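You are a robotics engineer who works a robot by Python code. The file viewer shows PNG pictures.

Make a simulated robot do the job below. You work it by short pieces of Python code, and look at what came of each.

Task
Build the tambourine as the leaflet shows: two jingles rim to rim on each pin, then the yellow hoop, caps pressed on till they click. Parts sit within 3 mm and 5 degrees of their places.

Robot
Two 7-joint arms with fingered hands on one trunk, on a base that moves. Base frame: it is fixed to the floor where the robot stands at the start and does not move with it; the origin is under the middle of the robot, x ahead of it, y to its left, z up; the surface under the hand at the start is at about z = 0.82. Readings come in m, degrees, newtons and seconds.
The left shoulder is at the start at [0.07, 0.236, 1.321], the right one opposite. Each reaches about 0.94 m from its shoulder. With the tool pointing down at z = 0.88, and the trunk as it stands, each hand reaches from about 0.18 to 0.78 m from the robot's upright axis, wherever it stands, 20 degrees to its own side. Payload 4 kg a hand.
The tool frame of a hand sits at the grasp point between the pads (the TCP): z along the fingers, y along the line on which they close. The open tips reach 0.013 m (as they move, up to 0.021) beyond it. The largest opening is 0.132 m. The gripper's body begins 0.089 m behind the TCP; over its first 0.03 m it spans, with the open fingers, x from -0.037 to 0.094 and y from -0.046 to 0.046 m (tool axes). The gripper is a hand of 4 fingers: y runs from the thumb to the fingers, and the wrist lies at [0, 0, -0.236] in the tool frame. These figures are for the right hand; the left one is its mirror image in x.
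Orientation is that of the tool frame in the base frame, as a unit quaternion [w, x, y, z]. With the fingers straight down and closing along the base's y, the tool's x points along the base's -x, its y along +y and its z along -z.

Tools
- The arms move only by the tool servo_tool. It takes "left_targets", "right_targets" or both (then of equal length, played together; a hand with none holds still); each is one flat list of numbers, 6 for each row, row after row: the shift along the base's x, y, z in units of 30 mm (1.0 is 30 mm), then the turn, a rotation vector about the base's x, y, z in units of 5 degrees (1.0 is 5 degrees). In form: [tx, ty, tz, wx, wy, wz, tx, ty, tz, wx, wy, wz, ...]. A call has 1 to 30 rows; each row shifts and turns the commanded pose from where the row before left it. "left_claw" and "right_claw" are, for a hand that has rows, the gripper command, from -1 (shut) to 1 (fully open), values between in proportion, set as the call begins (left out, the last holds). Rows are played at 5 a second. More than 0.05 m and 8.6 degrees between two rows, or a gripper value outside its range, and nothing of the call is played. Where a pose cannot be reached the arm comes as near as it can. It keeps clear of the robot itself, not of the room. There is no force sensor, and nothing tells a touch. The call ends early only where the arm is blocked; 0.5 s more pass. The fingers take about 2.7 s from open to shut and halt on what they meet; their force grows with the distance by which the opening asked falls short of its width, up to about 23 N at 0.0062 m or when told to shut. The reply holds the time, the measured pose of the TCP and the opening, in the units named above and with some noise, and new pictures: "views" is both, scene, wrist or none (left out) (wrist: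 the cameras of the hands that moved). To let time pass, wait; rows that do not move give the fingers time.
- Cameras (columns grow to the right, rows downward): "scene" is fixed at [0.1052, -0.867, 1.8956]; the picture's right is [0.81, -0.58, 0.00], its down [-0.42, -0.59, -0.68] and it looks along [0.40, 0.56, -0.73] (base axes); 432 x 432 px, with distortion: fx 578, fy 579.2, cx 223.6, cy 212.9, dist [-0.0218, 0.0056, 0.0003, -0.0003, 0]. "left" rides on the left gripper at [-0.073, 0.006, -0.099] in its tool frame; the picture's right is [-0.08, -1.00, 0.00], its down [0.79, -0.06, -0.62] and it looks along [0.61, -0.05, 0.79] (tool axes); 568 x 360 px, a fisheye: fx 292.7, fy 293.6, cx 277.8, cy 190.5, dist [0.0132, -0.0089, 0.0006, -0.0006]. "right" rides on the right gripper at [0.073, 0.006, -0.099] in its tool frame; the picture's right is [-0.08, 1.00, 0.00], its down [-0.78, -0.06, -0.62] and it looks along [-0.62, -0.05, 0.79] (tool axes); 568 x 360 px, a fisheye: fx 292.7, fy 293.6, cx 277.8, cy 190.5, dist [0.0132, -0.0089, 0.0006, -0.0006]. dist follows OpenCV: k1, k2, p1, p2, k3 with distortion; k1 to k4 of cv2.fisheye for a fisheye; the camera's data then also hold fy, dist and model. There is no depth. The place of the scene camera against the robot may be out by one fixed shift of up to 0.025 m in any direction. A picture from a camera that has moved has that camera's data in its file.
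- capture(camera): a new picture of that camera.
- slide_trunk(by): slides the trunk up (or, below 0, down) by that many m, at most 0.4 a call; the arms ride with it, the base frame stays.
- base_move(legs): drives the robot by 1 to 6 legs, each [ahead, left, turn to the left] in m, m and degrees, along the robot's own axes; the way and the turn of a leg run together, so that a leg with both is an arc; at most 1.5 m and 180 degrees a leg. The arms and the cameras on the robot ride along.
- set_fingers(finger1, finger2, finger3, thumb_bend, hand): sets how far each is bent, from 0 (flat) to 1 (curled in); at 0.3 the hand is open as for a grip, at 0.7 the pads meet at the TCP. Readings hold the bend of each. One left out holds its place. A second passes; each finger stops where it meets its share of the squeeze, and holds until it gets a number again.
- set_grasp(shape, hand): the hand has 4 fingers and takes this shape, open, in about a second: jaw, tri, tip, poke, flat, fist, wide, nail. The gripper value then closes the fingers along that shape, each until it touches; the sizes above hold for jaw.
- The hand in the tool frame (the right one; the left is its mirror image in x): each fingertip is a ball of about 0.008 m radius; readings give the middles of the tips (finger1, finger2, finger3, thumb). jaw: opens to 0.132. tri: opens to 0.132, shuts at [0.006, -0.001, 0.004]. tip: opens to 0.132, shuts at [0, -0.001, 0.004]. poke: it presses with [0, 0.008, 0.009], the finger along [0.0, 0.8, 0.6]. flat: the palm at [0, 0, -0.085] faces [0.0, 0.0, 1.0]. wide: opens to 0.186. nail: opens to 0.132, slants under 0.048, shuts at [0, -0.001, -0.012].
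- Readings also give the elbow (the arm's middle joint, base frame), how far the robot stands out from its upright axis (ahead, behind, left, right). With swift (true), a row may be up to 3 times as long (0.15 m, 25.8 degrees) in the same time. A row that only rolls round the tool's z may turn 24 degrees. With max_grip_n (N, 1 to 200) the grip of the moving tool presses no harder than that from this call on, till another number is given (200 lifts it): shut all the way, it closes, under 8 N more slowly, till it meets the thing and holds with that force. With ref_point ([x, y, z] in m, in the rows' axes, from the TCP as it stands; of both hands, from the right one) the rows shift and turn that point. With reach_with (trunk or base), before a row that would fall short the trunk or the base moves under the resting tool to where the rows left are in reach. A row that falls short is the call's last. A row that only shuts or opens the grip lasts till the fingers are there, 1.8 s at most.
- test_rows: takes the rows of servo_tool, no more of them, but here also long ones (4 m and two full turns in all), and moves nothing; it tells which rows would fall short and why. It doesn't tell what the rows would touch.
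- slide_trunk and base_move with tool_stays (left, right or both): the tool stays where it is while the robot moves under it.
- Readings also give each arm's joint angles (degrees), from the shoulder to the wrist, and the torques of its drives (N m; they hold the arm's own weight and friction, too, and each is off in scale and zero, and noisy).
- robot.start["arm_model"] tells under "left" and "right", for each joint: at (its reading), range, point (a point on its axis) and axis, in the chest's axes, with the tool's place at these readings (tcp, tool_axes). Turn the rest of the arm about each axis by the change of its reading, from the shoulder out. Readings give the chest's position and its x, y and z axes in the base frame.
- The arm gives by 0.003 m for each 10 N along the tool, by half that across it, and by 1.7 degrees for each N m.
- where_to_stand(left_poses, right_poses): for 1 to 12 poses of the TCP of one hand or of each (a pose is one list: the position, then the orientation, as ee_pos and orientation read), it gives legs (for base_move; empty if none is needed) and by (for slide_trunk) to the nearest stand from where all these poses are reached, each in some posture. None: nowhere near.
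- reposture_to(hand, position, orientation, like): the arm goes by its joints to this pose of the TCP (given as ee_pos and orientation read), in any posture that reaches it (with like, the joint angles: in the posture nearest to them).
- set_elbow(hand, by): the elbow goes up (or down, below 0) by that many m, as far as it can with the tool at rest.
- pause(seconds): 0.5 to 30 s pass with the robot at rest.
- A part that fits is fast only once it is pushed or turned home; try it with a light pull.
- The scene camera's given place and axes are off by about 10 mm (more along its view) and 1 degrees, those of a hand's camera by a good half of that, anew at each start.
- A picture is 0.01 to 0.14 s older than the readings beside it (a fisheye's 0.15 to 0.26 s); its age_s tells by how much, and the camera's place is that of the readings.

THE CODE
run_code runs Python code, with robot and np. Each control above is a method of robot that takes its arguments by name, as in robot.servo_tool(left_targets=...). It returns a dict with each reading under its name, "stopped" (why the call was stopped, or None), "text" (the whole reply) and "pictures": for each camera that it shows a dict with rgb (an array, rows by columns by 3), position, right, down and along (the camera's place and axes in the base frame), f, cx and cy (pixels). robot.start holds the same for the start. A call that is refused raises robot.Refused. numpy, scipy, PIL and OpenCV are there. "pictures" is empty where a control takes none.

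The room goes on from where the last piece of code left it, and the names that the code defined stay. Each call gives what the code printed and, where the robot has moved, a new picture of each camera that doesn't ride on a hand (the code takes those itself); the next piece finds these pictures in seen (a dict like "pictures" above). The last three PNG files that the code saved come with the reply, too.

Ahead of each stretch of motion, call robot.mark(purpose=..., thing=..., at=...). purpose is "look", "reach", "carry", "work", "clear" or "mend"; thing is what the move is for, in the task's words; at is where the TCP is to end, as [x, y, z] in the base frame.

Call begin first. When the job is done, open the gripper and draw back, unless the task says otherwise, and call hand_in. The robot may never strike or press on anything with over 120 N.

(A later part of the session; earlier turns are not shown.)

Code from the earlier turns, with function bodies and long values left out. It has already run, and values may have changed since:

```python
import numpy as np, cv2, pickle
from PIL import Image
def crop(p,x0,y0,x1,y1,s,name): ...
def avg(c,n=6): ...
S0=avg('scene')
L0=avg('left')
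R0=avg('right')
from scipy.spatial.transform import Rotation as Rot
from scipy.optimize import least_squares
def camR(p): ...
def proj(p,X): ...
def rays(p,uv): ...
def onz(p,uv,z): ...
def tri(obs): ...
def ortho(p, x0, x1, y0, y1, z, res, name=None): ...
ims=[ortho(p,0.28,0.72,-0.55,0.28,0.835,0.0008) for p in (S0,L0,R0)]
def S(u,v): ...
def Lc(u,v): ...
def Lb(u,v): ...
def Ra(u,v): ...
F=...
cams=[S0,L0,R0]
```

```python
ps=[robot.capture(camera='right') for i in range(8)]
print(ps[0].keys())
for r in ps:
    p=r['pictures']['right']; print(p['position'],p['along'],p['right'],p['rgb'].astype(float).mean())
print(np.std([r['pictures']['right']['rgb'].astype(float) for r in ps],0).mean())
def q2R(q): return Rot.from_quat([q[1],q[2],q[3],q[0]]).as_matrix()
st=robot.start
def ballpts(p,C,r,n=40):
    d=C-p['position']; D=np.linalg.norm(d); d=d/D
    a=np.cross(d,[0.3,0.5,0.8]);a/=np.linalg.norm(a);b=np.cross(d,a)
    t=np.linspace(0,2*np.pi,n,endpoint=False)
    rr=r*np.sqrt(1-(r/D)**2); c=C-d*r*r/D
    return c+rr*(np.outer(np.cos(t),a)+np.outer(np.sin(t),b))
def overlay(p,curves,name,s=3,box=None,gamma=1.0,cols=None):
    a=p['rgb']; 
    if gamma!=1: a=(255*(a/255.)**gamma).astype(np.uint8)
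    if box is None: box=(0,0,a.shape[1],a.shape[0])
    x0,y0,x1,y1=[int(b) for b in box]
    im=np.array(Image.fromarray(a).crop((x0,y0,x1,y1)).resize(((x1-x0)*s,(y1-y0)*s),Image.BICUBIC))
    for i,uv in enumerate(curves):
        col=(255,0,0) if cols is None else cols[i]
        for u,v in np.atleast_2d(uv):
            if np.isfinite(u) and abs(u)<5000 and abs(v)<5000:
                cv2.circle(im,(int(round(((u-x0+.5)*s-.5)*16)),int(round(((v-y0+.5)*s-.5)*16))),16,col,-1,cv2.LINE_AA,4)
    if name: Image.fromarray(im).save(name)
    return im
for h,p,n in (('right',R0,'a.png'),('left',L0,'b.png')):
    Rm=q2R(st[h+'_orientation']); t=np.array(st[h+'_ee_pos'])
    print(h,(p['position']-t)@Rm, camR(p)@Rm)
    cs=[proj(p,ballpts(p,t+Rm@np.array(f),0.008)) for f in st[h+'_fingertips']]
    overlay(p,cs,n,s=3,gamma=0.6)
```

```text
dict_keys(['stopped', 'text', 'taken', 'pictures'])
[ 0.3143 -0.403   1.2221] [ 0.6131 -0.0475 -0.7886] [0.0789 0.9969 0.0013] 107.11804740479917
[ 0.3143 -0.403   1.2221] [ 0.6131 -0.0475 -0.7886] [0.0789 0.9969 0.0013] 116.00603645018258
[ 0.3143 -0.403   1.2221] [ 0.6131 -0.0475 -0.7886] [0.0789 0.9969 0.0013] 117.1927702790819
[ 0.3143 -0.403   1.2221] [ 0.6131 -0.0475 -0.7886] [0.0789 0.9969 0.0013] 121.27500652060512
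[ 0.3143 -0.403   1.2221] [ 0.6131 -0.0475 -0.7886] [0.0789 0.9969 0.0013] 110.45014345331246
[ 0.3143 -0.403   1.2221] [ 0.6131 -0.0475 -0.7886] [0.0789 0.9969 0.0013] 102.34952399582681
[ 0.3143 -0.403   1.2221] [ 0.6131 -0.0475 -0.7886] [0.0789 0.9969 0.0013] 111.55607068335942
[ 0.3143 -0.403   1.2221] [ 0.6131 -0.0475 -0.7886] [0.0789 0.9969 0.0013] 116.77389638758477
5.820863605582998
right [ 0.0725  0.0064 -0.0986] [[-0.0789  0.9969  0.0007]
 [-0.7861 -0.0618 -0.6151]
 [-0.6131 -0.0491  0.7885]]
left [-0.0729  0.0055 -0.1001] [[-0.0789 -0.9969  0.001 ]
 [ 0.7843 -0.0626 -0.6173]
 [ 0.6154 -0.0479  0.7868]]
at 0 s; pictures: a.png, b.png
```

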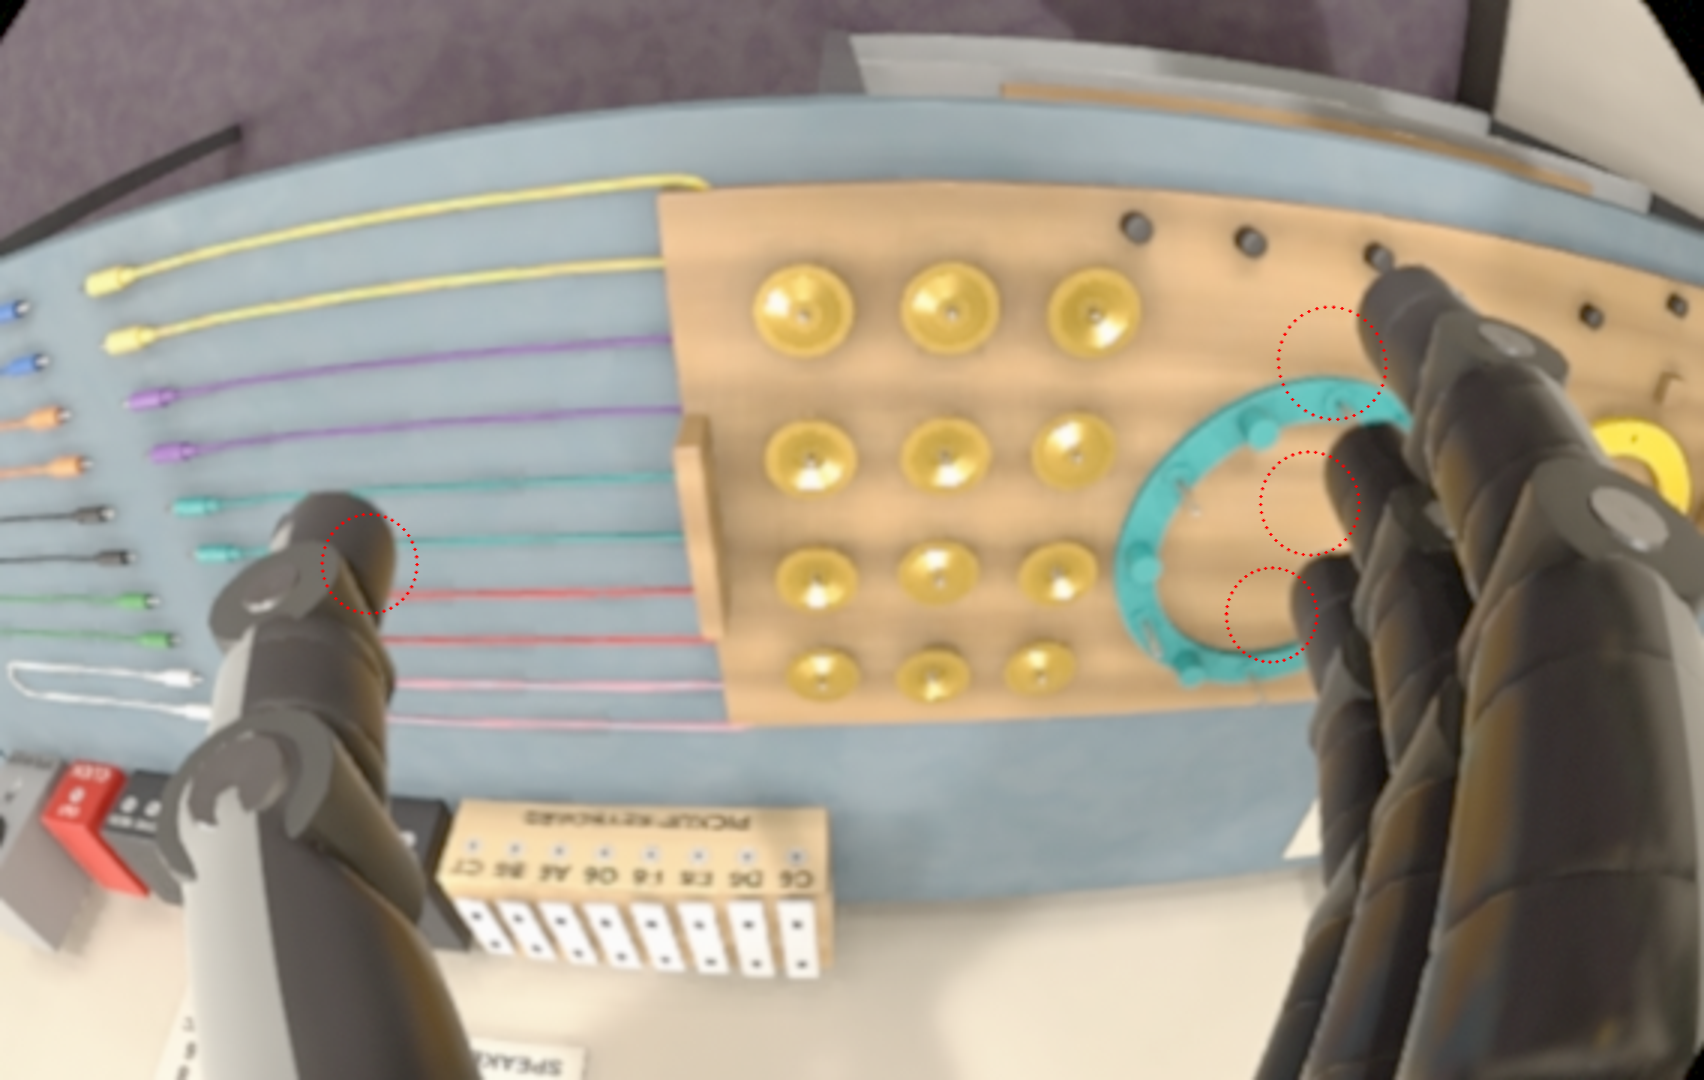

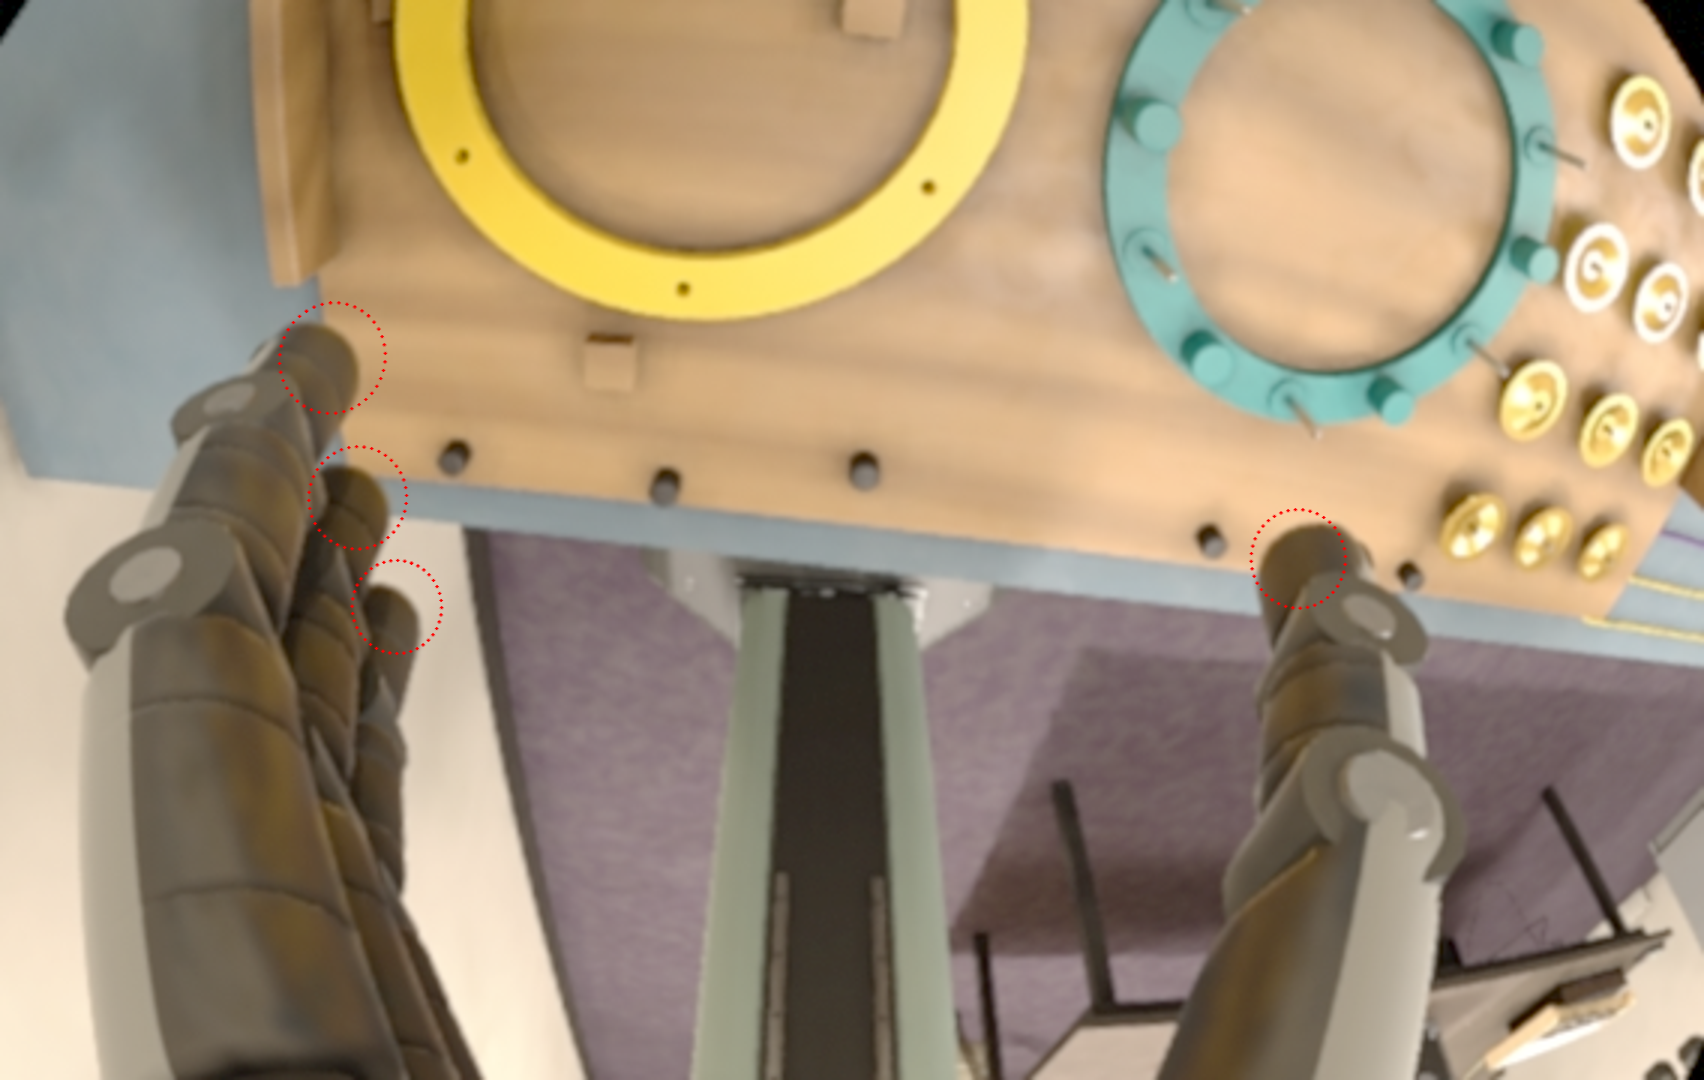

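```python
from scipy.ndimage import map_coordinates, gaussian_filter1d
NOM={'right':(np.array([0.073,0.006,-0.099]),None),'left':(np.array([-0.073,0.006,-0.099]),None)}
def orth(M):
    u,s,vt=np.linalg.svd(M); return u@vt
def nomR(sx):
    al=np.array([-0.615*sx,-0.0485,0.787]); al/=np.linalg.norm(al)
    rt=np.array([-0.0789,0.9969*sx,0]); dn=np.cross(al,rt)
    return orth(np.array([rt,dn,al]))
print(nomR(1),nomR(-1))
def adj(p,d):
    # d: shift (3, camera axes, m) and turn (3, camera axes, rad)
    q=dict(p); M=camR(p); q['position']=p['position']+d[:3]@M
    M2=Rot.from_rotvec(d[3:6]).as_matrix().T@M
    q['right'],q['down'],q['along']=M2; return q
def c3(u,v): return np.array([(u+.5)/3-.5,(v+.5)/3-.5])
tipsR=[c3(1411,318),c3(1372,473),c3(1337,600),c3(342,545)]
tipsL=[c3(309,373),c3(342,510),c3(378,625),c3(1310,575)]
F2={k:v for k,v in F.items() if k not in('post_r','post_nr','post_fr','cap5')}
F2['post_r']=(S(573,459),Lc(927,528),Ra(860,697))
F2['post_fr']=(S(676,281),Lc(896,90),Ra(937,875))
F2['post_nr']=(None,Lc(633,815),Ra(1055,475))
F2['cap5']=(S(117,647),None,Ra(1035,153))
keys=list(F2)
X0=np.array([tri([(c,uv) for c,uv in zip(cams,F2[k]) if uv is not None])[0] for k in keys]); X0[:,2]=0.84
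X0[keys.index('cap5')]=[0.44,-0.22,0.84]
def tipsW(st,h):
    Rm=q2R(st[h+'_orientation']); t=np.array(st[h+'_ee_pos']); return t+np.array(st[h+'_fingertips'])@Rm.T
def res(x):
    cs=[adj(c,x[6*i:6*i+6]) for i,c in enumerate(cams)]; X=x[18:].reshape(-1,3); r=[]
    for k,Xk in zip(keys,X):
        for c,uv in zip(cs,F2[k]):
            if uv is not None: r+=list((proj(c,Xk)[0]-uv)/0.4)
    r+=list(((proj(cs[2],tipsW(st,'right'))-tipsR)/2).ravel())
    r+=list(((proj(cs[1],tipsW(st,'left'))-tipsL)/2).ravel())
    r+=list(x[0:3]/0.02)+list(x[3:6]/0.017)+list(x[6:9]/0.006)+list(x[9:12]/0.01)+list(x[12:15]/0.006)+list(x[15:18]/0.01)
    return np.array(r)
o=least_squares(res,np.r_[np.zeros(18),X0.ravel()],loss='soft_l1',x_scale=0.01)
print(o.cost,o.x[:18].reshape(3,6))
for k,X in zip(keys,o.x[18:].reshape(-1,3)): print(k,X)
print(np.round(o.fun[-34:],1))
D0=o.x[:18].reshape(3,6).copy(); XB=dict(zip(keys,o.x[18:].reshape(-1,3)))
```

```text
[[-0.0788  0.9969 -0.0001]
 [-0.7846 -0.0621 -0.6169]
 [-0.615  -0.0486  0.787 ]] [[-0.0788 -0.9969  0.0001]
 [ 0.7846 -0.0621 -0.6169]
 [ 0.615  -0.0486  0.787 ]]
14.790453847030776 [[-0.0183 -0.0052  0.007   0.0117 -0.0046  0.0014]
 [ 0.0015 -0.0031  0.0049 -0.0028 -0.0063 -0.0008]
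 [-0.0038  0.002   0.0145 -0.0082  0.0003  0.0033]]
A1 [ 0.4765 -0.2996  0.8414]
A2 [ 0.5524 -0.3036  0.8386]
A3 [ 0.6282 -0.3077  0.8421]
A4 [ 0.7041 -0.3111  0.8387]
B1 [ 0.4732 -0.3658  0.8372]
B2 [ 0.5487 -0.3696  0.8423]
B3 [ 0.6247 -0.3739  0.8384]
B4 [ 0.6998 -0.3778  0.8429]
C1 [ 0.4693 -0.4315  0.8379]
C2 [ 0.5451 -0.4358  0.8421]
C3 [ 0.6206 -0.4398  0.8426]
C4 [ 0.6982 -0.4431  0.8372]
pinb_nr [ 0.573  -0.2449  0.8384]
pint_nr [ 0.5726 -0.2447  0.8684]
pinb_fr [ 0.6715 -0.2496  0.8384]
pint_fr [ 0.671  -0.2497  0.8676]
pinb_n [ 0.529  -0.1558  0.8396]
cap6 [ 0.4372 -0.279   0.8346]
cap4 [ 0.4478 -0.1464  0.8345]
cornerNR [ 0.4104 -0.4913  0.8282]
cornerFR [ 0.7462 -0.509   0.8306]
post_r [ 0.6216 -0.2604  0.8515]
post_fr [ 0.7087 -0.2159  0.8515]
post_nr [ 0.5392 -0.2062  0.8513]
cap5 [ 0.4441 -0.2197  0.8321]
[-0.5  0.2  1.2  0.3 -0.6 -0.4  0.1 -0.2  0.1 -0.4 -0.6  0.5  0.6 -0.3  0.   0.2 -0.9 -0.3  0.4  0.7 -0.3  0.1  0.3 -0.5  0.8 -0.3 -0.6 -0.1 -0.6  0.3  2.4
 -0.8  0.   0.3]
at 0 s; pictures: none, as the robot has not moved
```

```python
import time
R00=q2R([0,0,1,0])
def Ryaw(psi): return Rot.from_euler('z',psi,degrees=True).as_matrix()@R00
CMD={h:[np.array(st[h+'_ee_pos']),q2R(st[h+'_orientation'])] for h in('left','right')}
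LAST={'r':st}
def claw(w): return float(np.clip(2*w/0.132-1,-1,1))
def mkrows(p0,R0_,wps,step=0.03,astep=7.0,blend=0.03,nmin=1,ease=True):
    # wps: list of (pos,R); corners are rounded, speed eased at both ends
    Pp=[np.array(p0,float)]+[np.array(w[0],float) for w in wps]; Rs=[R0_]+[w[1] for w in wps]
    rv=[np.zeros(3)]
    for a,b in zip(Rs[:-1],Rs[1:]): rv.append(rv[-1]+Rot.from_matrix(b@a.T).as_rotvec())
    Q=np.c_[np.array(Pp),np.array(rv)]
    pts=[Q[0]]
    for i in range(1,len(Q)-1):
        la=np.linalg.norm(Q[i,:3]-Q[i-1,:3]); lb=np.linalg.norm(Q[i+1,:3]-Q[i,:3])
        a=Q[i]+(Q[i-1]-Q[i])*min(0.5,blend/max(la,1e-6)); b=Q[i]+(Q[i+1]-Q[i])*min(0.5,blend/max(lb,1e-6))
        for t in np.linspace(0,1,9): pts.append((1-t)**2*a+2*t*(1-t)*Q[i]+t*t*b)
    pts.append(Q[-1]); pts=np.array(pts); d=np.diff(pts,axis=0)
    c=np.r_[0,np.cumsum(np.maximum(np.linalg.norm(d[:,:3],axis=1)/step,np.degrees(np.linalg.norm(d[:,3:],axis=1))/astep)+1e-9)]
    n=max(nmin,int(np.ceil(c[-1]+(1.0 if ease and c[-1]>1 else 0))))
    w=np.ones(n)
    if ease and n>=3: w[0]=0.55; w[-1]=0.45
    s=np.r_[0,np.cumsum(w)]/w.sum()*c[-1]
    T=np.array([np.interp(s,c,pts[:,k]) for k in range(6)]).T
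    Rl=[Rot.from_rotvec(t[3:]).as_matrix()@R0_ for t in T]; Rl[-1]=Rs[-1]
    rows=[]
    for i in range(n):
        rows.append(np.r_[(T[i+1,:3]-T[i,:3])/0.03,np.degrees(Rot.from_matrix(Rl[i+1]@Rl[i].T).as_rotvec())/5])
    return np.array(rows)
def report(r,h):
    p=np.array(r[h+'_ee_pos']); Rm=q2R(r[h+'_orientation'])
    e=np.degrees(Rot.from_matrix(Rm@CMD[h][1].T).as_rotvec())
    print(f"t={r['t']} {h} pos {p} err_mm {np.round((p-CMD[h][0])*1000,1)} rot_err {np.round(e,2)} gap {r[h+'_finger_gap']} bend {r[h+'_bend']} stopped {r['stopped']}")
def go(h,wps,w=None,grip=None,hold=0,quiet=False,**kw):
    rows=mkrows(CMD[h][0],CMD[h][1],wps,**kw)
    if hold: rows=np.vstack([rows,np.zeros((hold,6))])
    a={h+'_targets':[float(x) for x in rows.ravel()]}
    if w is not None: a[h+'_claw']=claw(w)
    if grip is not None: a['max_grip_n']=grip
    r=robot.servo_tool(**a); CMD[h]=[np.array(wps[-1][0],float),wps[-1][1]]; LAST['r']=r
    if not quiet: report(r,h)
    return r
VIEWS=[]
def snap(h,tag='',n=4):
    p=avg(h,n); r=LAST['r']
    p.update(hand=h,tag=tag,tcp=np.array(r[h+'_ee_pos']),Rt=q2R(r[h+'_orientation']),tips=np.array(r[h+'_fingertips']),cmd=(CMD[h][0].copy(),CMD[h][1].copy()))
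    VIEWS.append(p); return p
for h,p in(('right',R0),('left',L0)):
    p.update(hand=h,tag='start',tcp=np.array(st[h+'_ee_pos']),Rt=q2R(st[h+'_orientation']),tips=np.array(st[h+'_fingertips']),cmd=(CMD[h][0].copy(),CMD[h][1].copy())); VIEWS.append(p)
rows=mkrows(*CMD['right'],[([0.549,-0.37,0.85],Ryaw(87))])
print(robot.test_rows(right_targets=[float(x) for x in rows.ravel()])['text'])
robot.mark(purpose='reach',thing='lower jingle 1',at=[0.549,-0.37,0.853])
r=go('right',[([0.48,-0.385,1.02],Ryaw(40))],w=0.09)
print(r['text'])
v=snap('right','in1')
print((v['position']-v['tcp'])@v['Rt'])
crop(v,0,0,568,360,2.5,'a.png')
```

```text
right hand would fall short: row 13, 14 (row 13: joint 1, 2 at its end (1 is at the shoulder); short by 0.017 m and 5.0 degrees; another posture of the arm reaches the last pose; with reach_with the robot looks for a place from which the rows are in reach)
right fingertips at the last pose, as now bent (base frame): [[0.473, -0.388, 0.846], [0.474, -0.365, 0.846], [0.475, -0.342, 0.846], [0.623, -0.372, 0.847]]
t=2.6 right pos [ 0.4782 -0.3845  1.02  ] err_mm [-1.8  0.5  0. ] rot_err [ 0.07  0.15 -0.12] gap 0.0897 bend [0.43, 0.43, 0.43, 0.43] stopped None
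t: 2.6
left_ee_pos: [0.5939, 0.0451, 1.0615]
left_orientation: [0.0, 0.0, 1.0, 0.001]
left_finger_gap: 0.1319
left_shape: jaw
left_bend: [0.3, 0.3, 0.3, 0.3]
left_fingertips: [[-0.0236, 0.0742, 0.0055], [0.0, 0.0748, 0.0045], [0.0231, 0.0737, 0.0055], [-0.0007, -0.0758, 0.0036]]
left_joint angles: [110.9, 8.3, -115.4, 77.2, -72.9, 24.9, -112.0]
left_joint torques: [23.2, 0.82, 6.81, -5.7, -0.23, -0.08, -0.24]
left_elbow: [0.4, 0.2549, 1.433]
right_ee_pos: [0.4782, -0.3845, 1.02]
right_orientation: [-0.001, -0.341, 0.94, 0.001]
right_finger_gap: 0.0897
right_shape: jaw
right_bend: [0.43, 0.43, 0.43, 0.43]
right_fingertips: [[0.0229, 0.0518, 0.0056], [0.0, 0.0529, 0.0059], [-0.0231, 0.053, 0.0065], [0.0006, -0.0546, 0.0039]]
right_joint angles: [-39.8, 133.4, 18.3, 112.1, -50.7, 19.0, 11.2]
right_joint torques: [14.62, 9.25, 6.41, -3.1, -0.19, 0.05, 0.09]
right_elbow: [0.2495, -0.484, 1.4909]
right joints allow a turn about the tool's z of: [160.0, -190.0]
trunk travel left (down, up): [-0.8, 0.14]
robot x, y, heading: [-0.0003, 0.0007, 0.1]
stands out: [0.694, 0.288, 0.335, 0.567]
chest position: [0.0045, -0.0003, 1.3198]
chest axes: [[1.0, 0.0, -0.0037], [0.0, 1.0, 0.0013], [0.0037, -0.0013, 1.0]]
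[ 0.0725  0.0039 -0.0997]
at 3 s; pictures: scene, a.png
```

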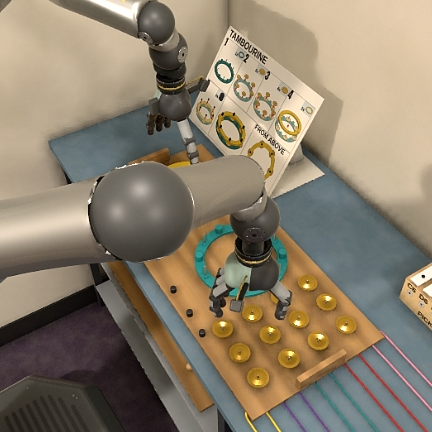

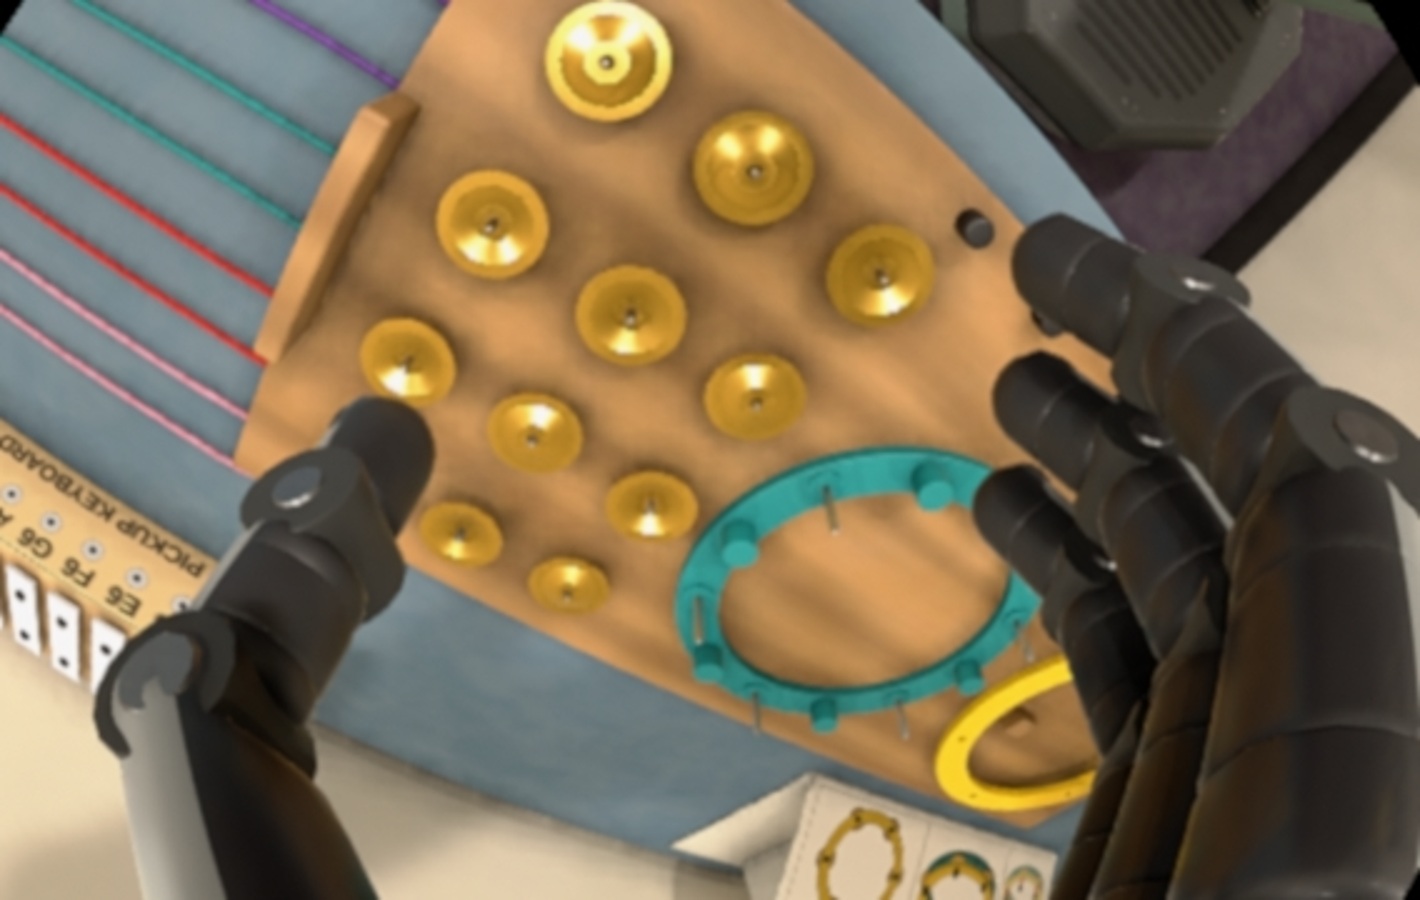

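```python
AM=robot.start['arm_model']
def fk(h,q,chest=None):
    m=AM[h]; Rm=np.eye(3); t=np.zeros(3); pts=[]
    for i in range(7):
        a=np.array(m['axis'][i]); a=a/np.linalg.norm(a); p=np.array(m['point'][i])
        pts.append(Rm@p+t)
        Ri=Rot.from_rotvec(a*np.radians(q[i]-m['at'][i])).as_matrix()
        t=Rm@(p-Ri@p)+t; Rm=Rm@Ri
    c=np.array(LAST['r']['chest position']); A=np.array(LAST['r']['chest axes']).T
    return c+A@(Rm@np.array(m['tcp'])+t), A@Rm@np.array(m['tool_axes']).T, c+np.array(pts)@A.T
print(fk('right',r['right_joint angles']))
def ik(h,p,Rt,q0,w=1e-3,qref=None):
    rg=np.array(AM[h]['range']); mid=rg.mean(1); half=(rg[:,1]-rg[:,0])/2
    def f(q):
        a,b,_=fk(h,q)
        return np.r_[(a-p)*100,Rot.from_matrix(b@Rt.T).as_rotvec()*20,w*30*((q-mid)/half)**3]
    o=least_squares(f,np.clip(q0,rg[:,0]+1e-3,rg[:,1]-1e-3),bounds=(rg[:,0],rg[:,1])); return o.x,np.linalg.norm(o.fun[:6])
T=[([0.549,-0.37,0.85],87),([0.70,-0.44,0.85],87),([0.47,-0.43,0.85],87),([0.727,-0.166,0.86],87),([0.68,-0.078,0.86],147),([0.583,-0.073,0.86],27),([0.44,-0.279,0.85],0),([0.46,0.2,0.85],87)]
for q0 in ([-39.8,133.4,18.3,112.1,-50.7,19.0,11.2],[60,30,90,90,-60,30,0],[60,30,-90,90,-60,30,0]):
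    print(q0)
    for p,psi in T:
        q,e=ik('right',np.array(p),Ryaw(psi),np.array(q0,float)); print(p,psi,np.round(q),round(e,3),fk('right',q)[2][3])
for v in VIEWS:
    sx=1 if v['hand']=='right' else -1
    Rt=camR(v).T@nomR(sx); t=v['position']-Rt@np.array([0.073*sx,0.006,-0.099])
    print(v['tag'],t,v['tcp'],v['cmd'][0],np.degrees(Rot.from_matrix(Rt@v['cmd'][1].T).as_rotvec()))
```

```text
(array([ 0.4742, -0.3819,  1.0215]), array([[-0.766 , -0.6429, -0.0003],
       [-0.6429,  0.766 , -0.0014],
       [ 0.0011, -0.0009, -1.    ]]), array([[ 0.0701, -0.1606,  1.32  ],
       [ 0.0701, -0.2339,  1.3201],
       [ 0.116 , -0.3096,  1.3751],
       [ 0.2504, -0.4794,  1.4899],
       [ 0.4545, -0.3654,  1.3321],
       [ 0.4743, -0.3816,  1.2579],
       [ 0.4743, -0.3817,  1.2029]]))
[-39.8, 133.4, 18.3, 112.1, -50.7, 19.0, 11.2]
[0.549, -0.37, 0.85] 87 [-66. 147.  12.  94. -22.  14. -30.] 2.452 [ 0.3521 -0.4173  1.412 ]
[0.7, -0.44, 0.85] 87 [-66. 147.   9.  79. -14.  19. -33.] 9.768 [ 0.3514 -0.4188  1.4113]
[0.47, -0.43, 0.85] 87 [-66. 133.  16.  98. -32.   9. -41.] 0.0 [ 0.3064 -0.4801  1.3921]
[0.727, -0.166, 0.86] 87 [-66. 147.  31.  94. -21.   8. -25.] 15.66 [ 0.3553 -0.4094  1.4175]
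[0.68, -0.078, 0.86] 147 [-66. 147.  36. 102. -22.   5. -80.] 16.978 [ 0.3558 -0.4077  1.4192]
[0.583, -0.073, 0.86] 27 [-66. 147.  36. 110. -25.   2.  44.] 13.395 [ 0.3558 -0.4076  1.4193]
[0.44, -0.279, 0.85] 0 [-66. 147.  19. 114. -29.  -1.  68.] 1.12 [ 0.3535 -0.4143  1.4137]
[0.46, 0.2, 0.85] 87 [-66. 147.  45. 127. -18.  -4.  -3.] 28.157 [ 0.3564 -0.4043  1.4233]
[60, 30, 90, 90, -60, 30, 0]
[0.549, -0.37, 0.85] 87 [ 66.   2. 147.   2. -84. 115. -83.] 11.069 [ 0.3762 -0.2653  1.1559]
[0.7, -0.44, 0.85] 87 [ 80.  16. 147.  19.  50.  43.  34.] 1.444 [ 0.39   -0.3471  1.2392]
[0.47, -0.43, 0.85] 87 [ 95.  -8. 127.  96.  53.   2.   7.] 0.0 [ 0.4178 -0.2088  1.3323]
[0.727, -0.166, 0.86] 87 [ 73. -18. 147.   2. -84. 106. -62.] 16.121 [ 0.383  -0.1419  1.1964]
[0.68, -0.078, 0.86] 147 [ 81. -18. 131.  21.  62.  35.  17.] 0.0 [ 0.4014 -0.1515  1.2489]
[0.583, -0.073, 0.86] 27 [ 68. -23. 147.   2. -84. 114.   2.] 10.092 [ 0.3632 -0.114   1.1739]
[0.44, -0.279, 0.85] 0 [ 59.  -5. 147.   2. -84. 115.  12.] 14.123 [ 0.3555 -0.218   1.1202]
[0.46, 0.2, 0.85] 87 [ 67. -23. -86.  44. -82. -24. -22.] 0.578 [ 0.3539 -0.0695  1.2014]
[60, 30, -90, 90, -60, 30, 0]
[0.549, -0.37, 0.85] 87 [  84.   49. -110.   80.  -65.    0.  -55.] 0.0 [ 0.3169 -0.4776  1.2833]
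[0.7, -0.44, 0.85] 87 [  79.   18. -147.   16.  -46.   49.  -61.] 1.122 [ 0.3946 -0.3232  1.2287]
[0.47, -0.43, 0.85] 87 [  80.   65. -105.   94.  -66.   -6.  -60.] 0.0 [ 0.2374 -0.5374  1.2811]
[0.727, -0.166, 0.86] 87 [  81.   -5. -147.   19.  -50.   46.  -40.] 1.073 [ 0.4071 -0.1882  1.2426]
[0.68, -0.078, 0.86] 147 [  85.   -9. -139.   30.  -56.   37.  -95.] 0.0 [ 0.4068 -0.1612  1.2656]
[0.583, -0.073, 0.86] 27 [  88.   11. -116.   70.  -64.    6.   35.] 0.0 [ 0.4159 -0.2696  1.2916]
[0.44, -0.279, 0.85] 0 [  84.   53. -112.  109.  -66.  -12.   55.] 0.0 [ 0.3008 -0.4929  1.2832]
[0.46, 0.2, 0.85] 87 [ 67. -23. -86.  44. -82. -24. -22.] 0.578 [ 0.3539 -0.0695  1.2014]
start [ 0.3871 -0.4089  1.1229] [ 0.3868 -0.4092  1.1235] [ 0.3868 -0.4092  1.1235] [-0.0331  0.1389 -0.0027]
start [0.5942 0.0448 1.0624] [0.5943 0.0452 1.0613] [0.5943 0.0452 1.0613] [0.0501 0.0279 0.0007]
in1 [ 0.4799 -0.3858  1.0207] [ 0.4782 -0.3845  1.02  ] [ 0.48  -0.385  1.02 ] [-0.0171  0.1206 -0.0073]
at 3 s; pictures: none, as the robot has not moved
```

```python
T=[([0.549,-0.37,0.85],87),([0.70,-0.445,0.84],87),([0.70,-0.445,0.91],87),([0.47,-0.43,0.85],87),([0.727,-0.166,0.85],87),([0.727,-0.166,0.92],87),([0.68,-0.078,0.85],147),([0.583,-0.073,0.86],27),([0.583,-0.073,0.93],27),([0.44,-0.279,0.85],0),([0.44,-0.279,0.92],0),([0.45,-0.146,0.92],87),([0.47,0.02,0.85],87),([0.46,0.2,0.85],87)]
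for dz in(0.06,0.12,0.18):
    print(dz)
    for p,psi in T:
        q,e=ik('right',np.array(p)+[0,0,dz],Ryaw(psi),np.array([90,40,-110,80,-65,0,-50],float)); print(p,psi,np.round(q),round(e,3),fk('right',q)[2][3]-[0,0,dz])
def pose(p,Rm):
    q=Rot.from_matrix(Rm).as_quat(); return [float(x) for x in p]+[float(q[3]),float(q[0]),float(q[1]),float(q[2])]
print(robot.where_to_stand(right_poses=[pose(p,Ryaw(psi)) for p,psi in T[:12]])['text'])
```

```text
0.06
[0.549, -0.37, 0.85] 87 [  95.   51. -116.   87.  -68.    5.  -51.] 0.0 [ 0.3121 -0.4849  1.2679]
[0.7, -0.445, 0.84] 87 [  84.   19. -147.   18.  -53.   51.  -66.] 0.696 [ 0.4006 -0.3282  1.2006]
[0.7, -0.445, 0.91] 87 [  92.   19. -147.   21.  -62.   52.  -72.] 0.423 [ 0.4045 -0.3319  1.2457]
[0.47, -0.43, 0.85] 87 [  94.   68. -113.   99.  -71.   -2.  -56.] 0.0 [ 0.2298 -0.5439  1.258 ]
[0.727, -0.166, 0.85] 87 [  87.   -5. -147.   21.  -55.   49.  -42.] 0.508 [ 0.4128 -0.1881  1.2141]
[0.727, -0.166, 0.92] 87 [  94.   -5. -147.   25.  -62.   52.  -46.] 0.134 [ 0.416  -0.1892  1.259 ]
[0.68, -0.078, 0.85] 147 [  91.   -5. -131.   36.  -63.   32.  -98.] 0.0 [ 0.4141 -0.1791  1.2428]
[0.583, -0.073, 0.86] 27 [  97.   11. -119.   77.  -64.   12.   40.] 0.0 [ 0.4155 -0.2755  1.2853]
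[0.583, -0.073, 0.93] 27 [ 107.   12. -122.   82.  -64.   20.   43.] 0.0 [ 0.4058 -0.2775  1.344 ]
[0.44, -0.279, 0.85] 0 [  97.   54. -118.  116.  -68.   -6.   60.] 0.0 [ 0.2985 -0.4972  1.2718]
[0.44, -0.279, 0.92] 0 [ 111.   54. -123.  121.  -71.    3.   64.] 0.0 [ 0.2875 -0.4984  1.3263]
[0.45, -0.146, 0.92] 87 [ 110.   31. -121.  118.  -64.    6.   -4.] 0.0 [ 0.368  -0.3908  1.3511]
[0.47, 0.02, 0.85] 87 [  97.    4. -117.   94.  -63.    5.    3.] 0.0 [ 0.4176 -0.2286  1.2894]
[0.46, 0.2, 0.85] 87 [ 78. -23. -93.  52. -84. -10. -13.] 0.247 [ 0.3707 -0.0694  1.1951]
0.12
[0.549, -0.37, 0.85] 87 [ 106.   51. -122.   91.  -70.   10.  -48.] 0.0 [ 0.3048 -0.4867  1.2514]
[0.7, -0.445, 0.84] 87 [  91.   19. -147.   21.  -61.   51.  -71.] 0.433 [ 0.4043 -0.3314  1.1793]
[0.7, -0.445, 0.91] 87 [  99.   20. -147.   24.  -70.   52.  -77.] 0.551 [ 0.4033 -0.3344  1.2232]
[0.47, -0.43, 0.85] 87 [ 108.   68. -120.  103.  -75.    4.  -53.] 0.0 [ 0.2217 -0.5462  1.2334]
[0.727, -0.166, 0.85] 87 [  93.   -5. -147.   24.  -61.   52.  -45.] 0.159 [ 0.4159 -0.189   1.1926]
[0.727, -0.166, 0.92] 87 [ 101.   -4. -147.   27.  -66.   55.  -48.] 0.182 [ 0.4142 -0.1911  1.2373]
[0.68, -0.078, 0.85] 147 [  98.   -3. -130.   44.  -65.   34.  -96.] 0.0 [ 0.4152 -0.1929  1.2298]
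[0.583, -0.073, 0.86] 27 [ 105.   12. -121.   81.  -64.   19.   43.] 0.0 [ 0.4077 -0.2775  1.2759]
[0.583, -0.073, 0.93] 27 [ 115.   11. -123.   84.  -64.   27.   45.] 0.0 [ 0.3911 -0.2757  1.33  ]
[0.44, -0.279, 0.85] 0 [ 109.   54. -122.  120.  -70.    2.   63.] 0.0 [ 0.2896 -0.4985  1.2587]
[0.44, -0.279, 0.92] 0 [ 123.   53. -126.  123.  -72.   12.   66.] 0.0 [ 0.2721 -0.4962  1.3097]
[0.45, -0.146, 0.92] 87 [ 120.   31. -121.  120.  -65.   14.   -2.] 0.0 [ 0.3483 -0.392   1.3389]
[0.47, 0.02, 0.85] 87 [ 107.    4. -117.   98.  -62.   13.    6.] 0.0 [ 0.4083 -0.2311  1.2852]
[0.46, 0.2, 0.85] 87 [ 89. -23. -97.  57. -84.   3.  -6.] 0.044 [ 0.3776 -0.0696  1.1919]
0.18
[0.549, -0.37, 0.85] 87 [ 117.   50. -128.   93.  -73.   16.  -47.] 0.0 [ 0.2954 -0.4832  1.2336]
[0.7, -0.445, 0.84] 87 [  97.   20. -147.   23.  -68.   52.  -76.] 0.508 [ 0.4037 -0.3341  1.1571]
[0.7, -0.445, 0.91] 87 [ 105.   20. -147.   25.  -76.   52.  -81.] 0.985 [ 0.3984 -0.3359  1.1991]
[0.47, -0.43, 0.85] 87 [ 123.   67. -128.  105.  -79.   10.  -52.] 0.0 [ 0.2138 -0.544   1.2094]
[0.727, -0.166, 0.85] 87 [ 100.   -4. -147.   27.  -66.   55.  -48.] 0.151 [ 0.4148 -0.1907  1.171 ]
[0.727, -0.166, 0.92] 87 [ 107.   -4. -147.   30.  -70.   58.  -51.] 0.555 [ 0.4084 -0.1935  1.2148]
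[0.68, -0.078, 0.85] 147 [ 106.   -3. -133.   48.  -66.   40.  -93.] 0.0 [ 0.4087 -0.1955  1.2143]
[0.583, -0.073, 0.86] 27 [ 114.   11. -123.   84.  -64.   26.   45.] 0.0 [ 0.3939 -0.2762  1.2626]
[0.583, -0.073, 0.93] 27 [ 123.   10. -125.   84.  -65.   35.   45.] 0.0 [ 0.3718 -0.2699  1.3114]
[0.44, -0.279, 0.85] 0 [ 121.   53. -125.  123.  -72.   10.   65.] 0.0 [ 0.275  -0.4968  1.2427]
[0.44, -0.279, 0.92] 0 [ 134.   52. -128.  123.  -74.   21.   66.] 0.0 [ 0.2529 -0.4905  1.2897]
[0.45, -0.146, 0.92] 87 [ 129.   31. -121.  120.  -66.   23.   -2.] 0.0 [ 0.3232 -0.3918  1.3208]
[0.47, 0.02, 0.85] 87 [ 115.    5. -117.  101.  -61.   20.    9.] 0.0 [ 0.3914 -0.2344  1.2758]
[0.46, 0.2, 0.85] 87 [ 103.  -23. -104.   63.  -78.   19.   -0.] 0.001 [ 0.3715 -0.0702  1.203 ]
legs: [[0.075, -0.075, 0.0], [0.0, 0.0, 15.0]]
by: 0.0
at 3 s; pictures: scene
```

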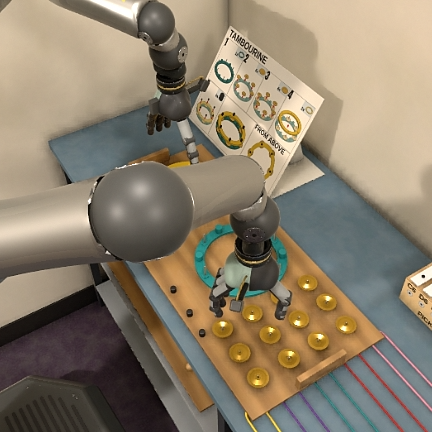

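```python
S1=avg('scene')
im=overlay(S1,[],'a.png',s=4,box=(0,130,300,432),gamma=0.6)
im=overlay(R0,[],'b.png',s=4,box=(240,0,568,120),gamma=0.7)
v=VIEWS[-1]
im=overlay(v,[],'c.png',s=5,box=(330,0,568,140),gamma=0.6)
```

```text
at 3 s; pictures: a.png, b.png, c.png
```

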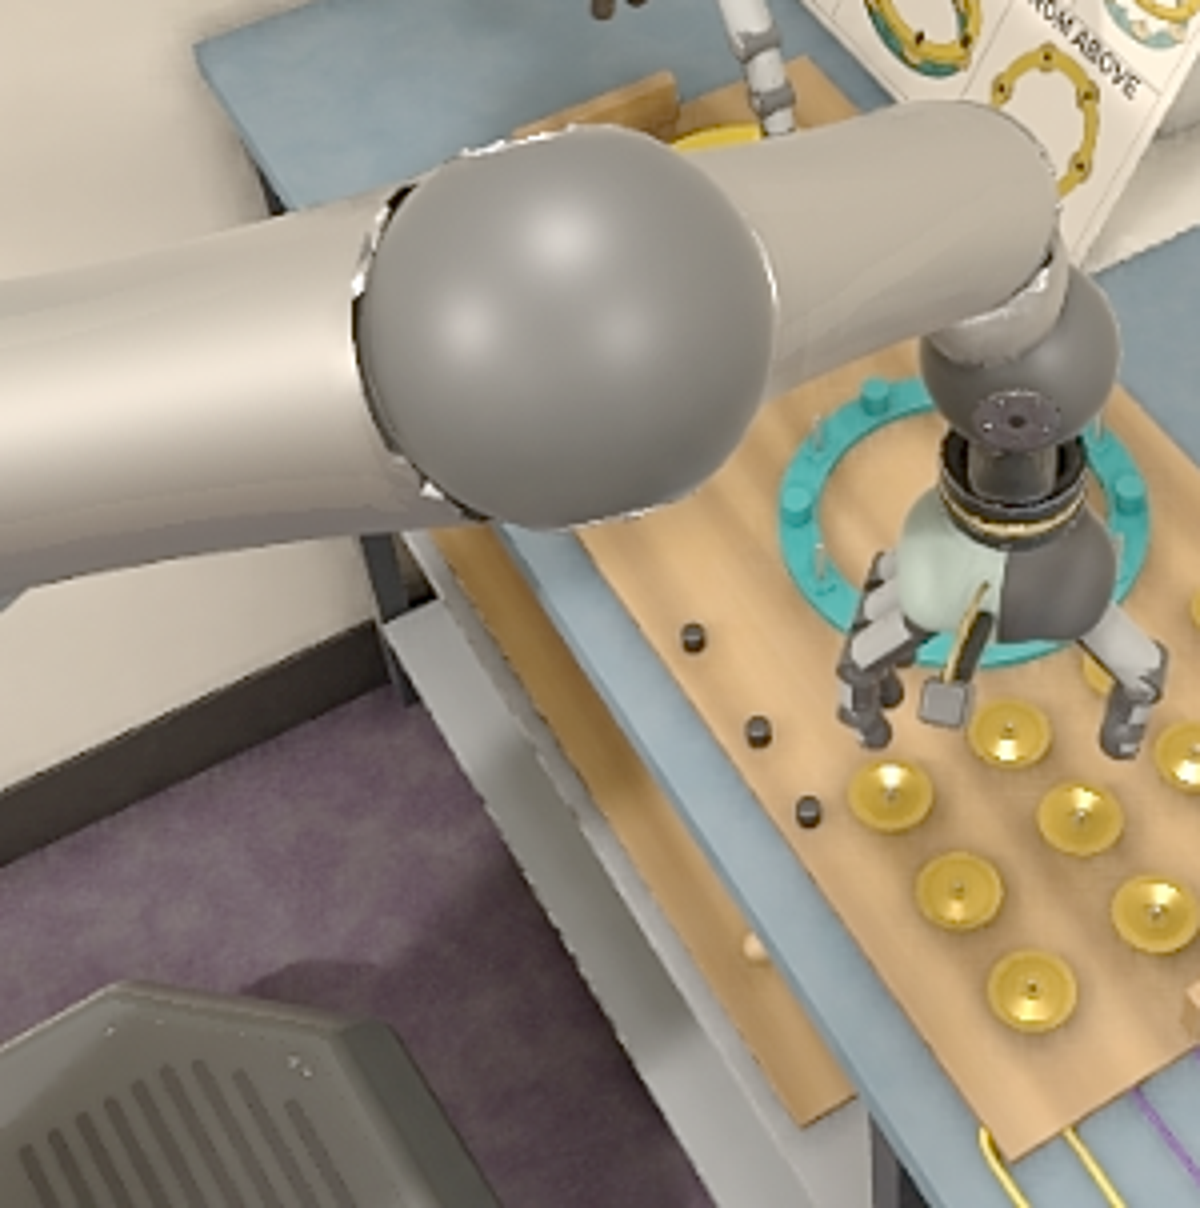

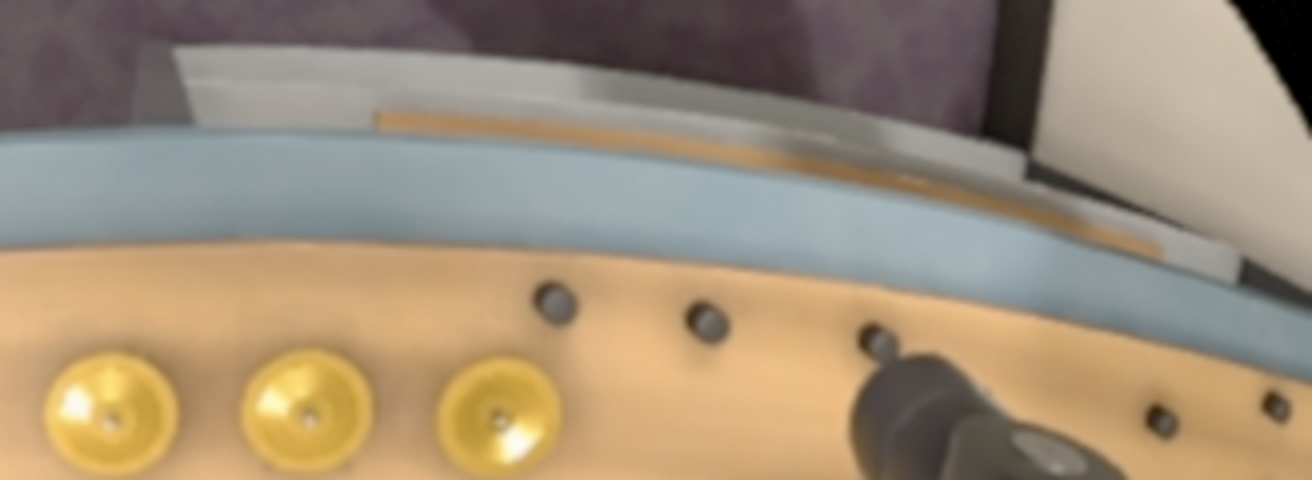

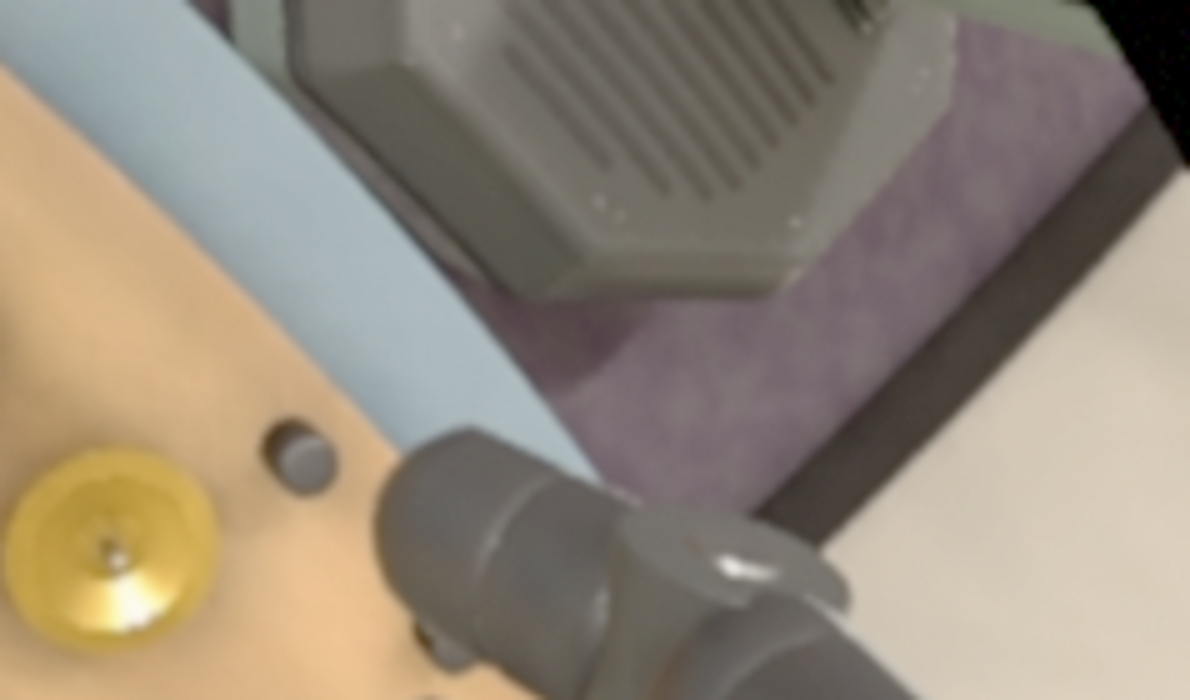

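```python
Sa=adj(S1,D0[0]); Ra0=adj(R0,D0[2]); Va=adj(VIEWS[-1],D0[2])
s4=lambda u,v: np.array([u/4-.4,130+v/4-.4]); r4=lambda u,v: np.array([240+u/4-.4,v/4-.4]); v5=lambda u,v: np.array([330+u/5-.4,v/5-.4])
print('shelf corner L',tri([(Sa,s4(383,627)),(Ra0,r4(1025,150))]))
print('base top corner',tri([(Sa,s4(338,1035)),(Va,v5(590,250))]))
print('base outer corner',tri([(Sa,s4(385,1022)),(Va,v5(530,298))]))
for z in (0.1,0.2,0.3): print(z,onz(Sa,[s4(383,627),s4(715,1205),s4(385,1022),s4(503,1205),s4(120,983)],z))
print('wall',onz(Sa,[s4(0,865),s4(390,685)],0.0))
print('drawer',tri([(Sa,s4(803,1125)),(Ra0,r4(375,112))]))
print('table edge',onz(Sa,[s4(195,48),s4(940,1205)],0.82))
```

```text
shelf corner L (array([0.4325, 0.4337, 0.2153]), [array([-0. ,  0.3]), array([0.2, 0.2])])
base top corner (array([0.2212, 0.0681, 0.2733]), [array([-0.1, -0.2]), array([-0.2, -0.2])])
base outer corner (array([0.2616, 0.0951, 0.2088]), [array([-0.3, -0.7]), array([-0.5, -0.5])])
0.1 [[ 0.4564  0.523   0.1   ]
 [ 0.4141 -0.1396  0.1   ]
 [ 0.272   0.1531  0.1   ]
 [ 0.2771 -0.0423  0.1   ]
 [ 0.104   0.316   0.1   ]]
0.2 [[ 0.4363  0.4465  0.2   ]
 [ 0.3963 -0.1791  0.2   ]
 [ 0.2622  0.0972  0.2   ]
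 [ 0.267  -0.0872  0.2   ]
 [ 0.1035  0.2511  0.2   ]]
0.3 [[ 0.4161  0.37    0.3   ]
 [ 0.3785 -0.2187  0.3   ]
 [ 0.2523  0.0414  0.3   ]
 [ 0.2568 -0.1322  0.3   ]
 [ 0.103   0.1861  0.3   ]]
wall [[0.0595 0.5602 0.    ]
 [0.45   0.5314 0.    ]]
drawer (array([ 0.4178, -0.2799,  0.485 ]), [array([-0.6,  0.1]), array([-0.2,  0.5])])
table edge [[ 0.4358  0.5243  0.82  ]
 [ 0.373  -0.4863  0.82  ]]
at 3 s; pictures: none, as the robot has not moved
```

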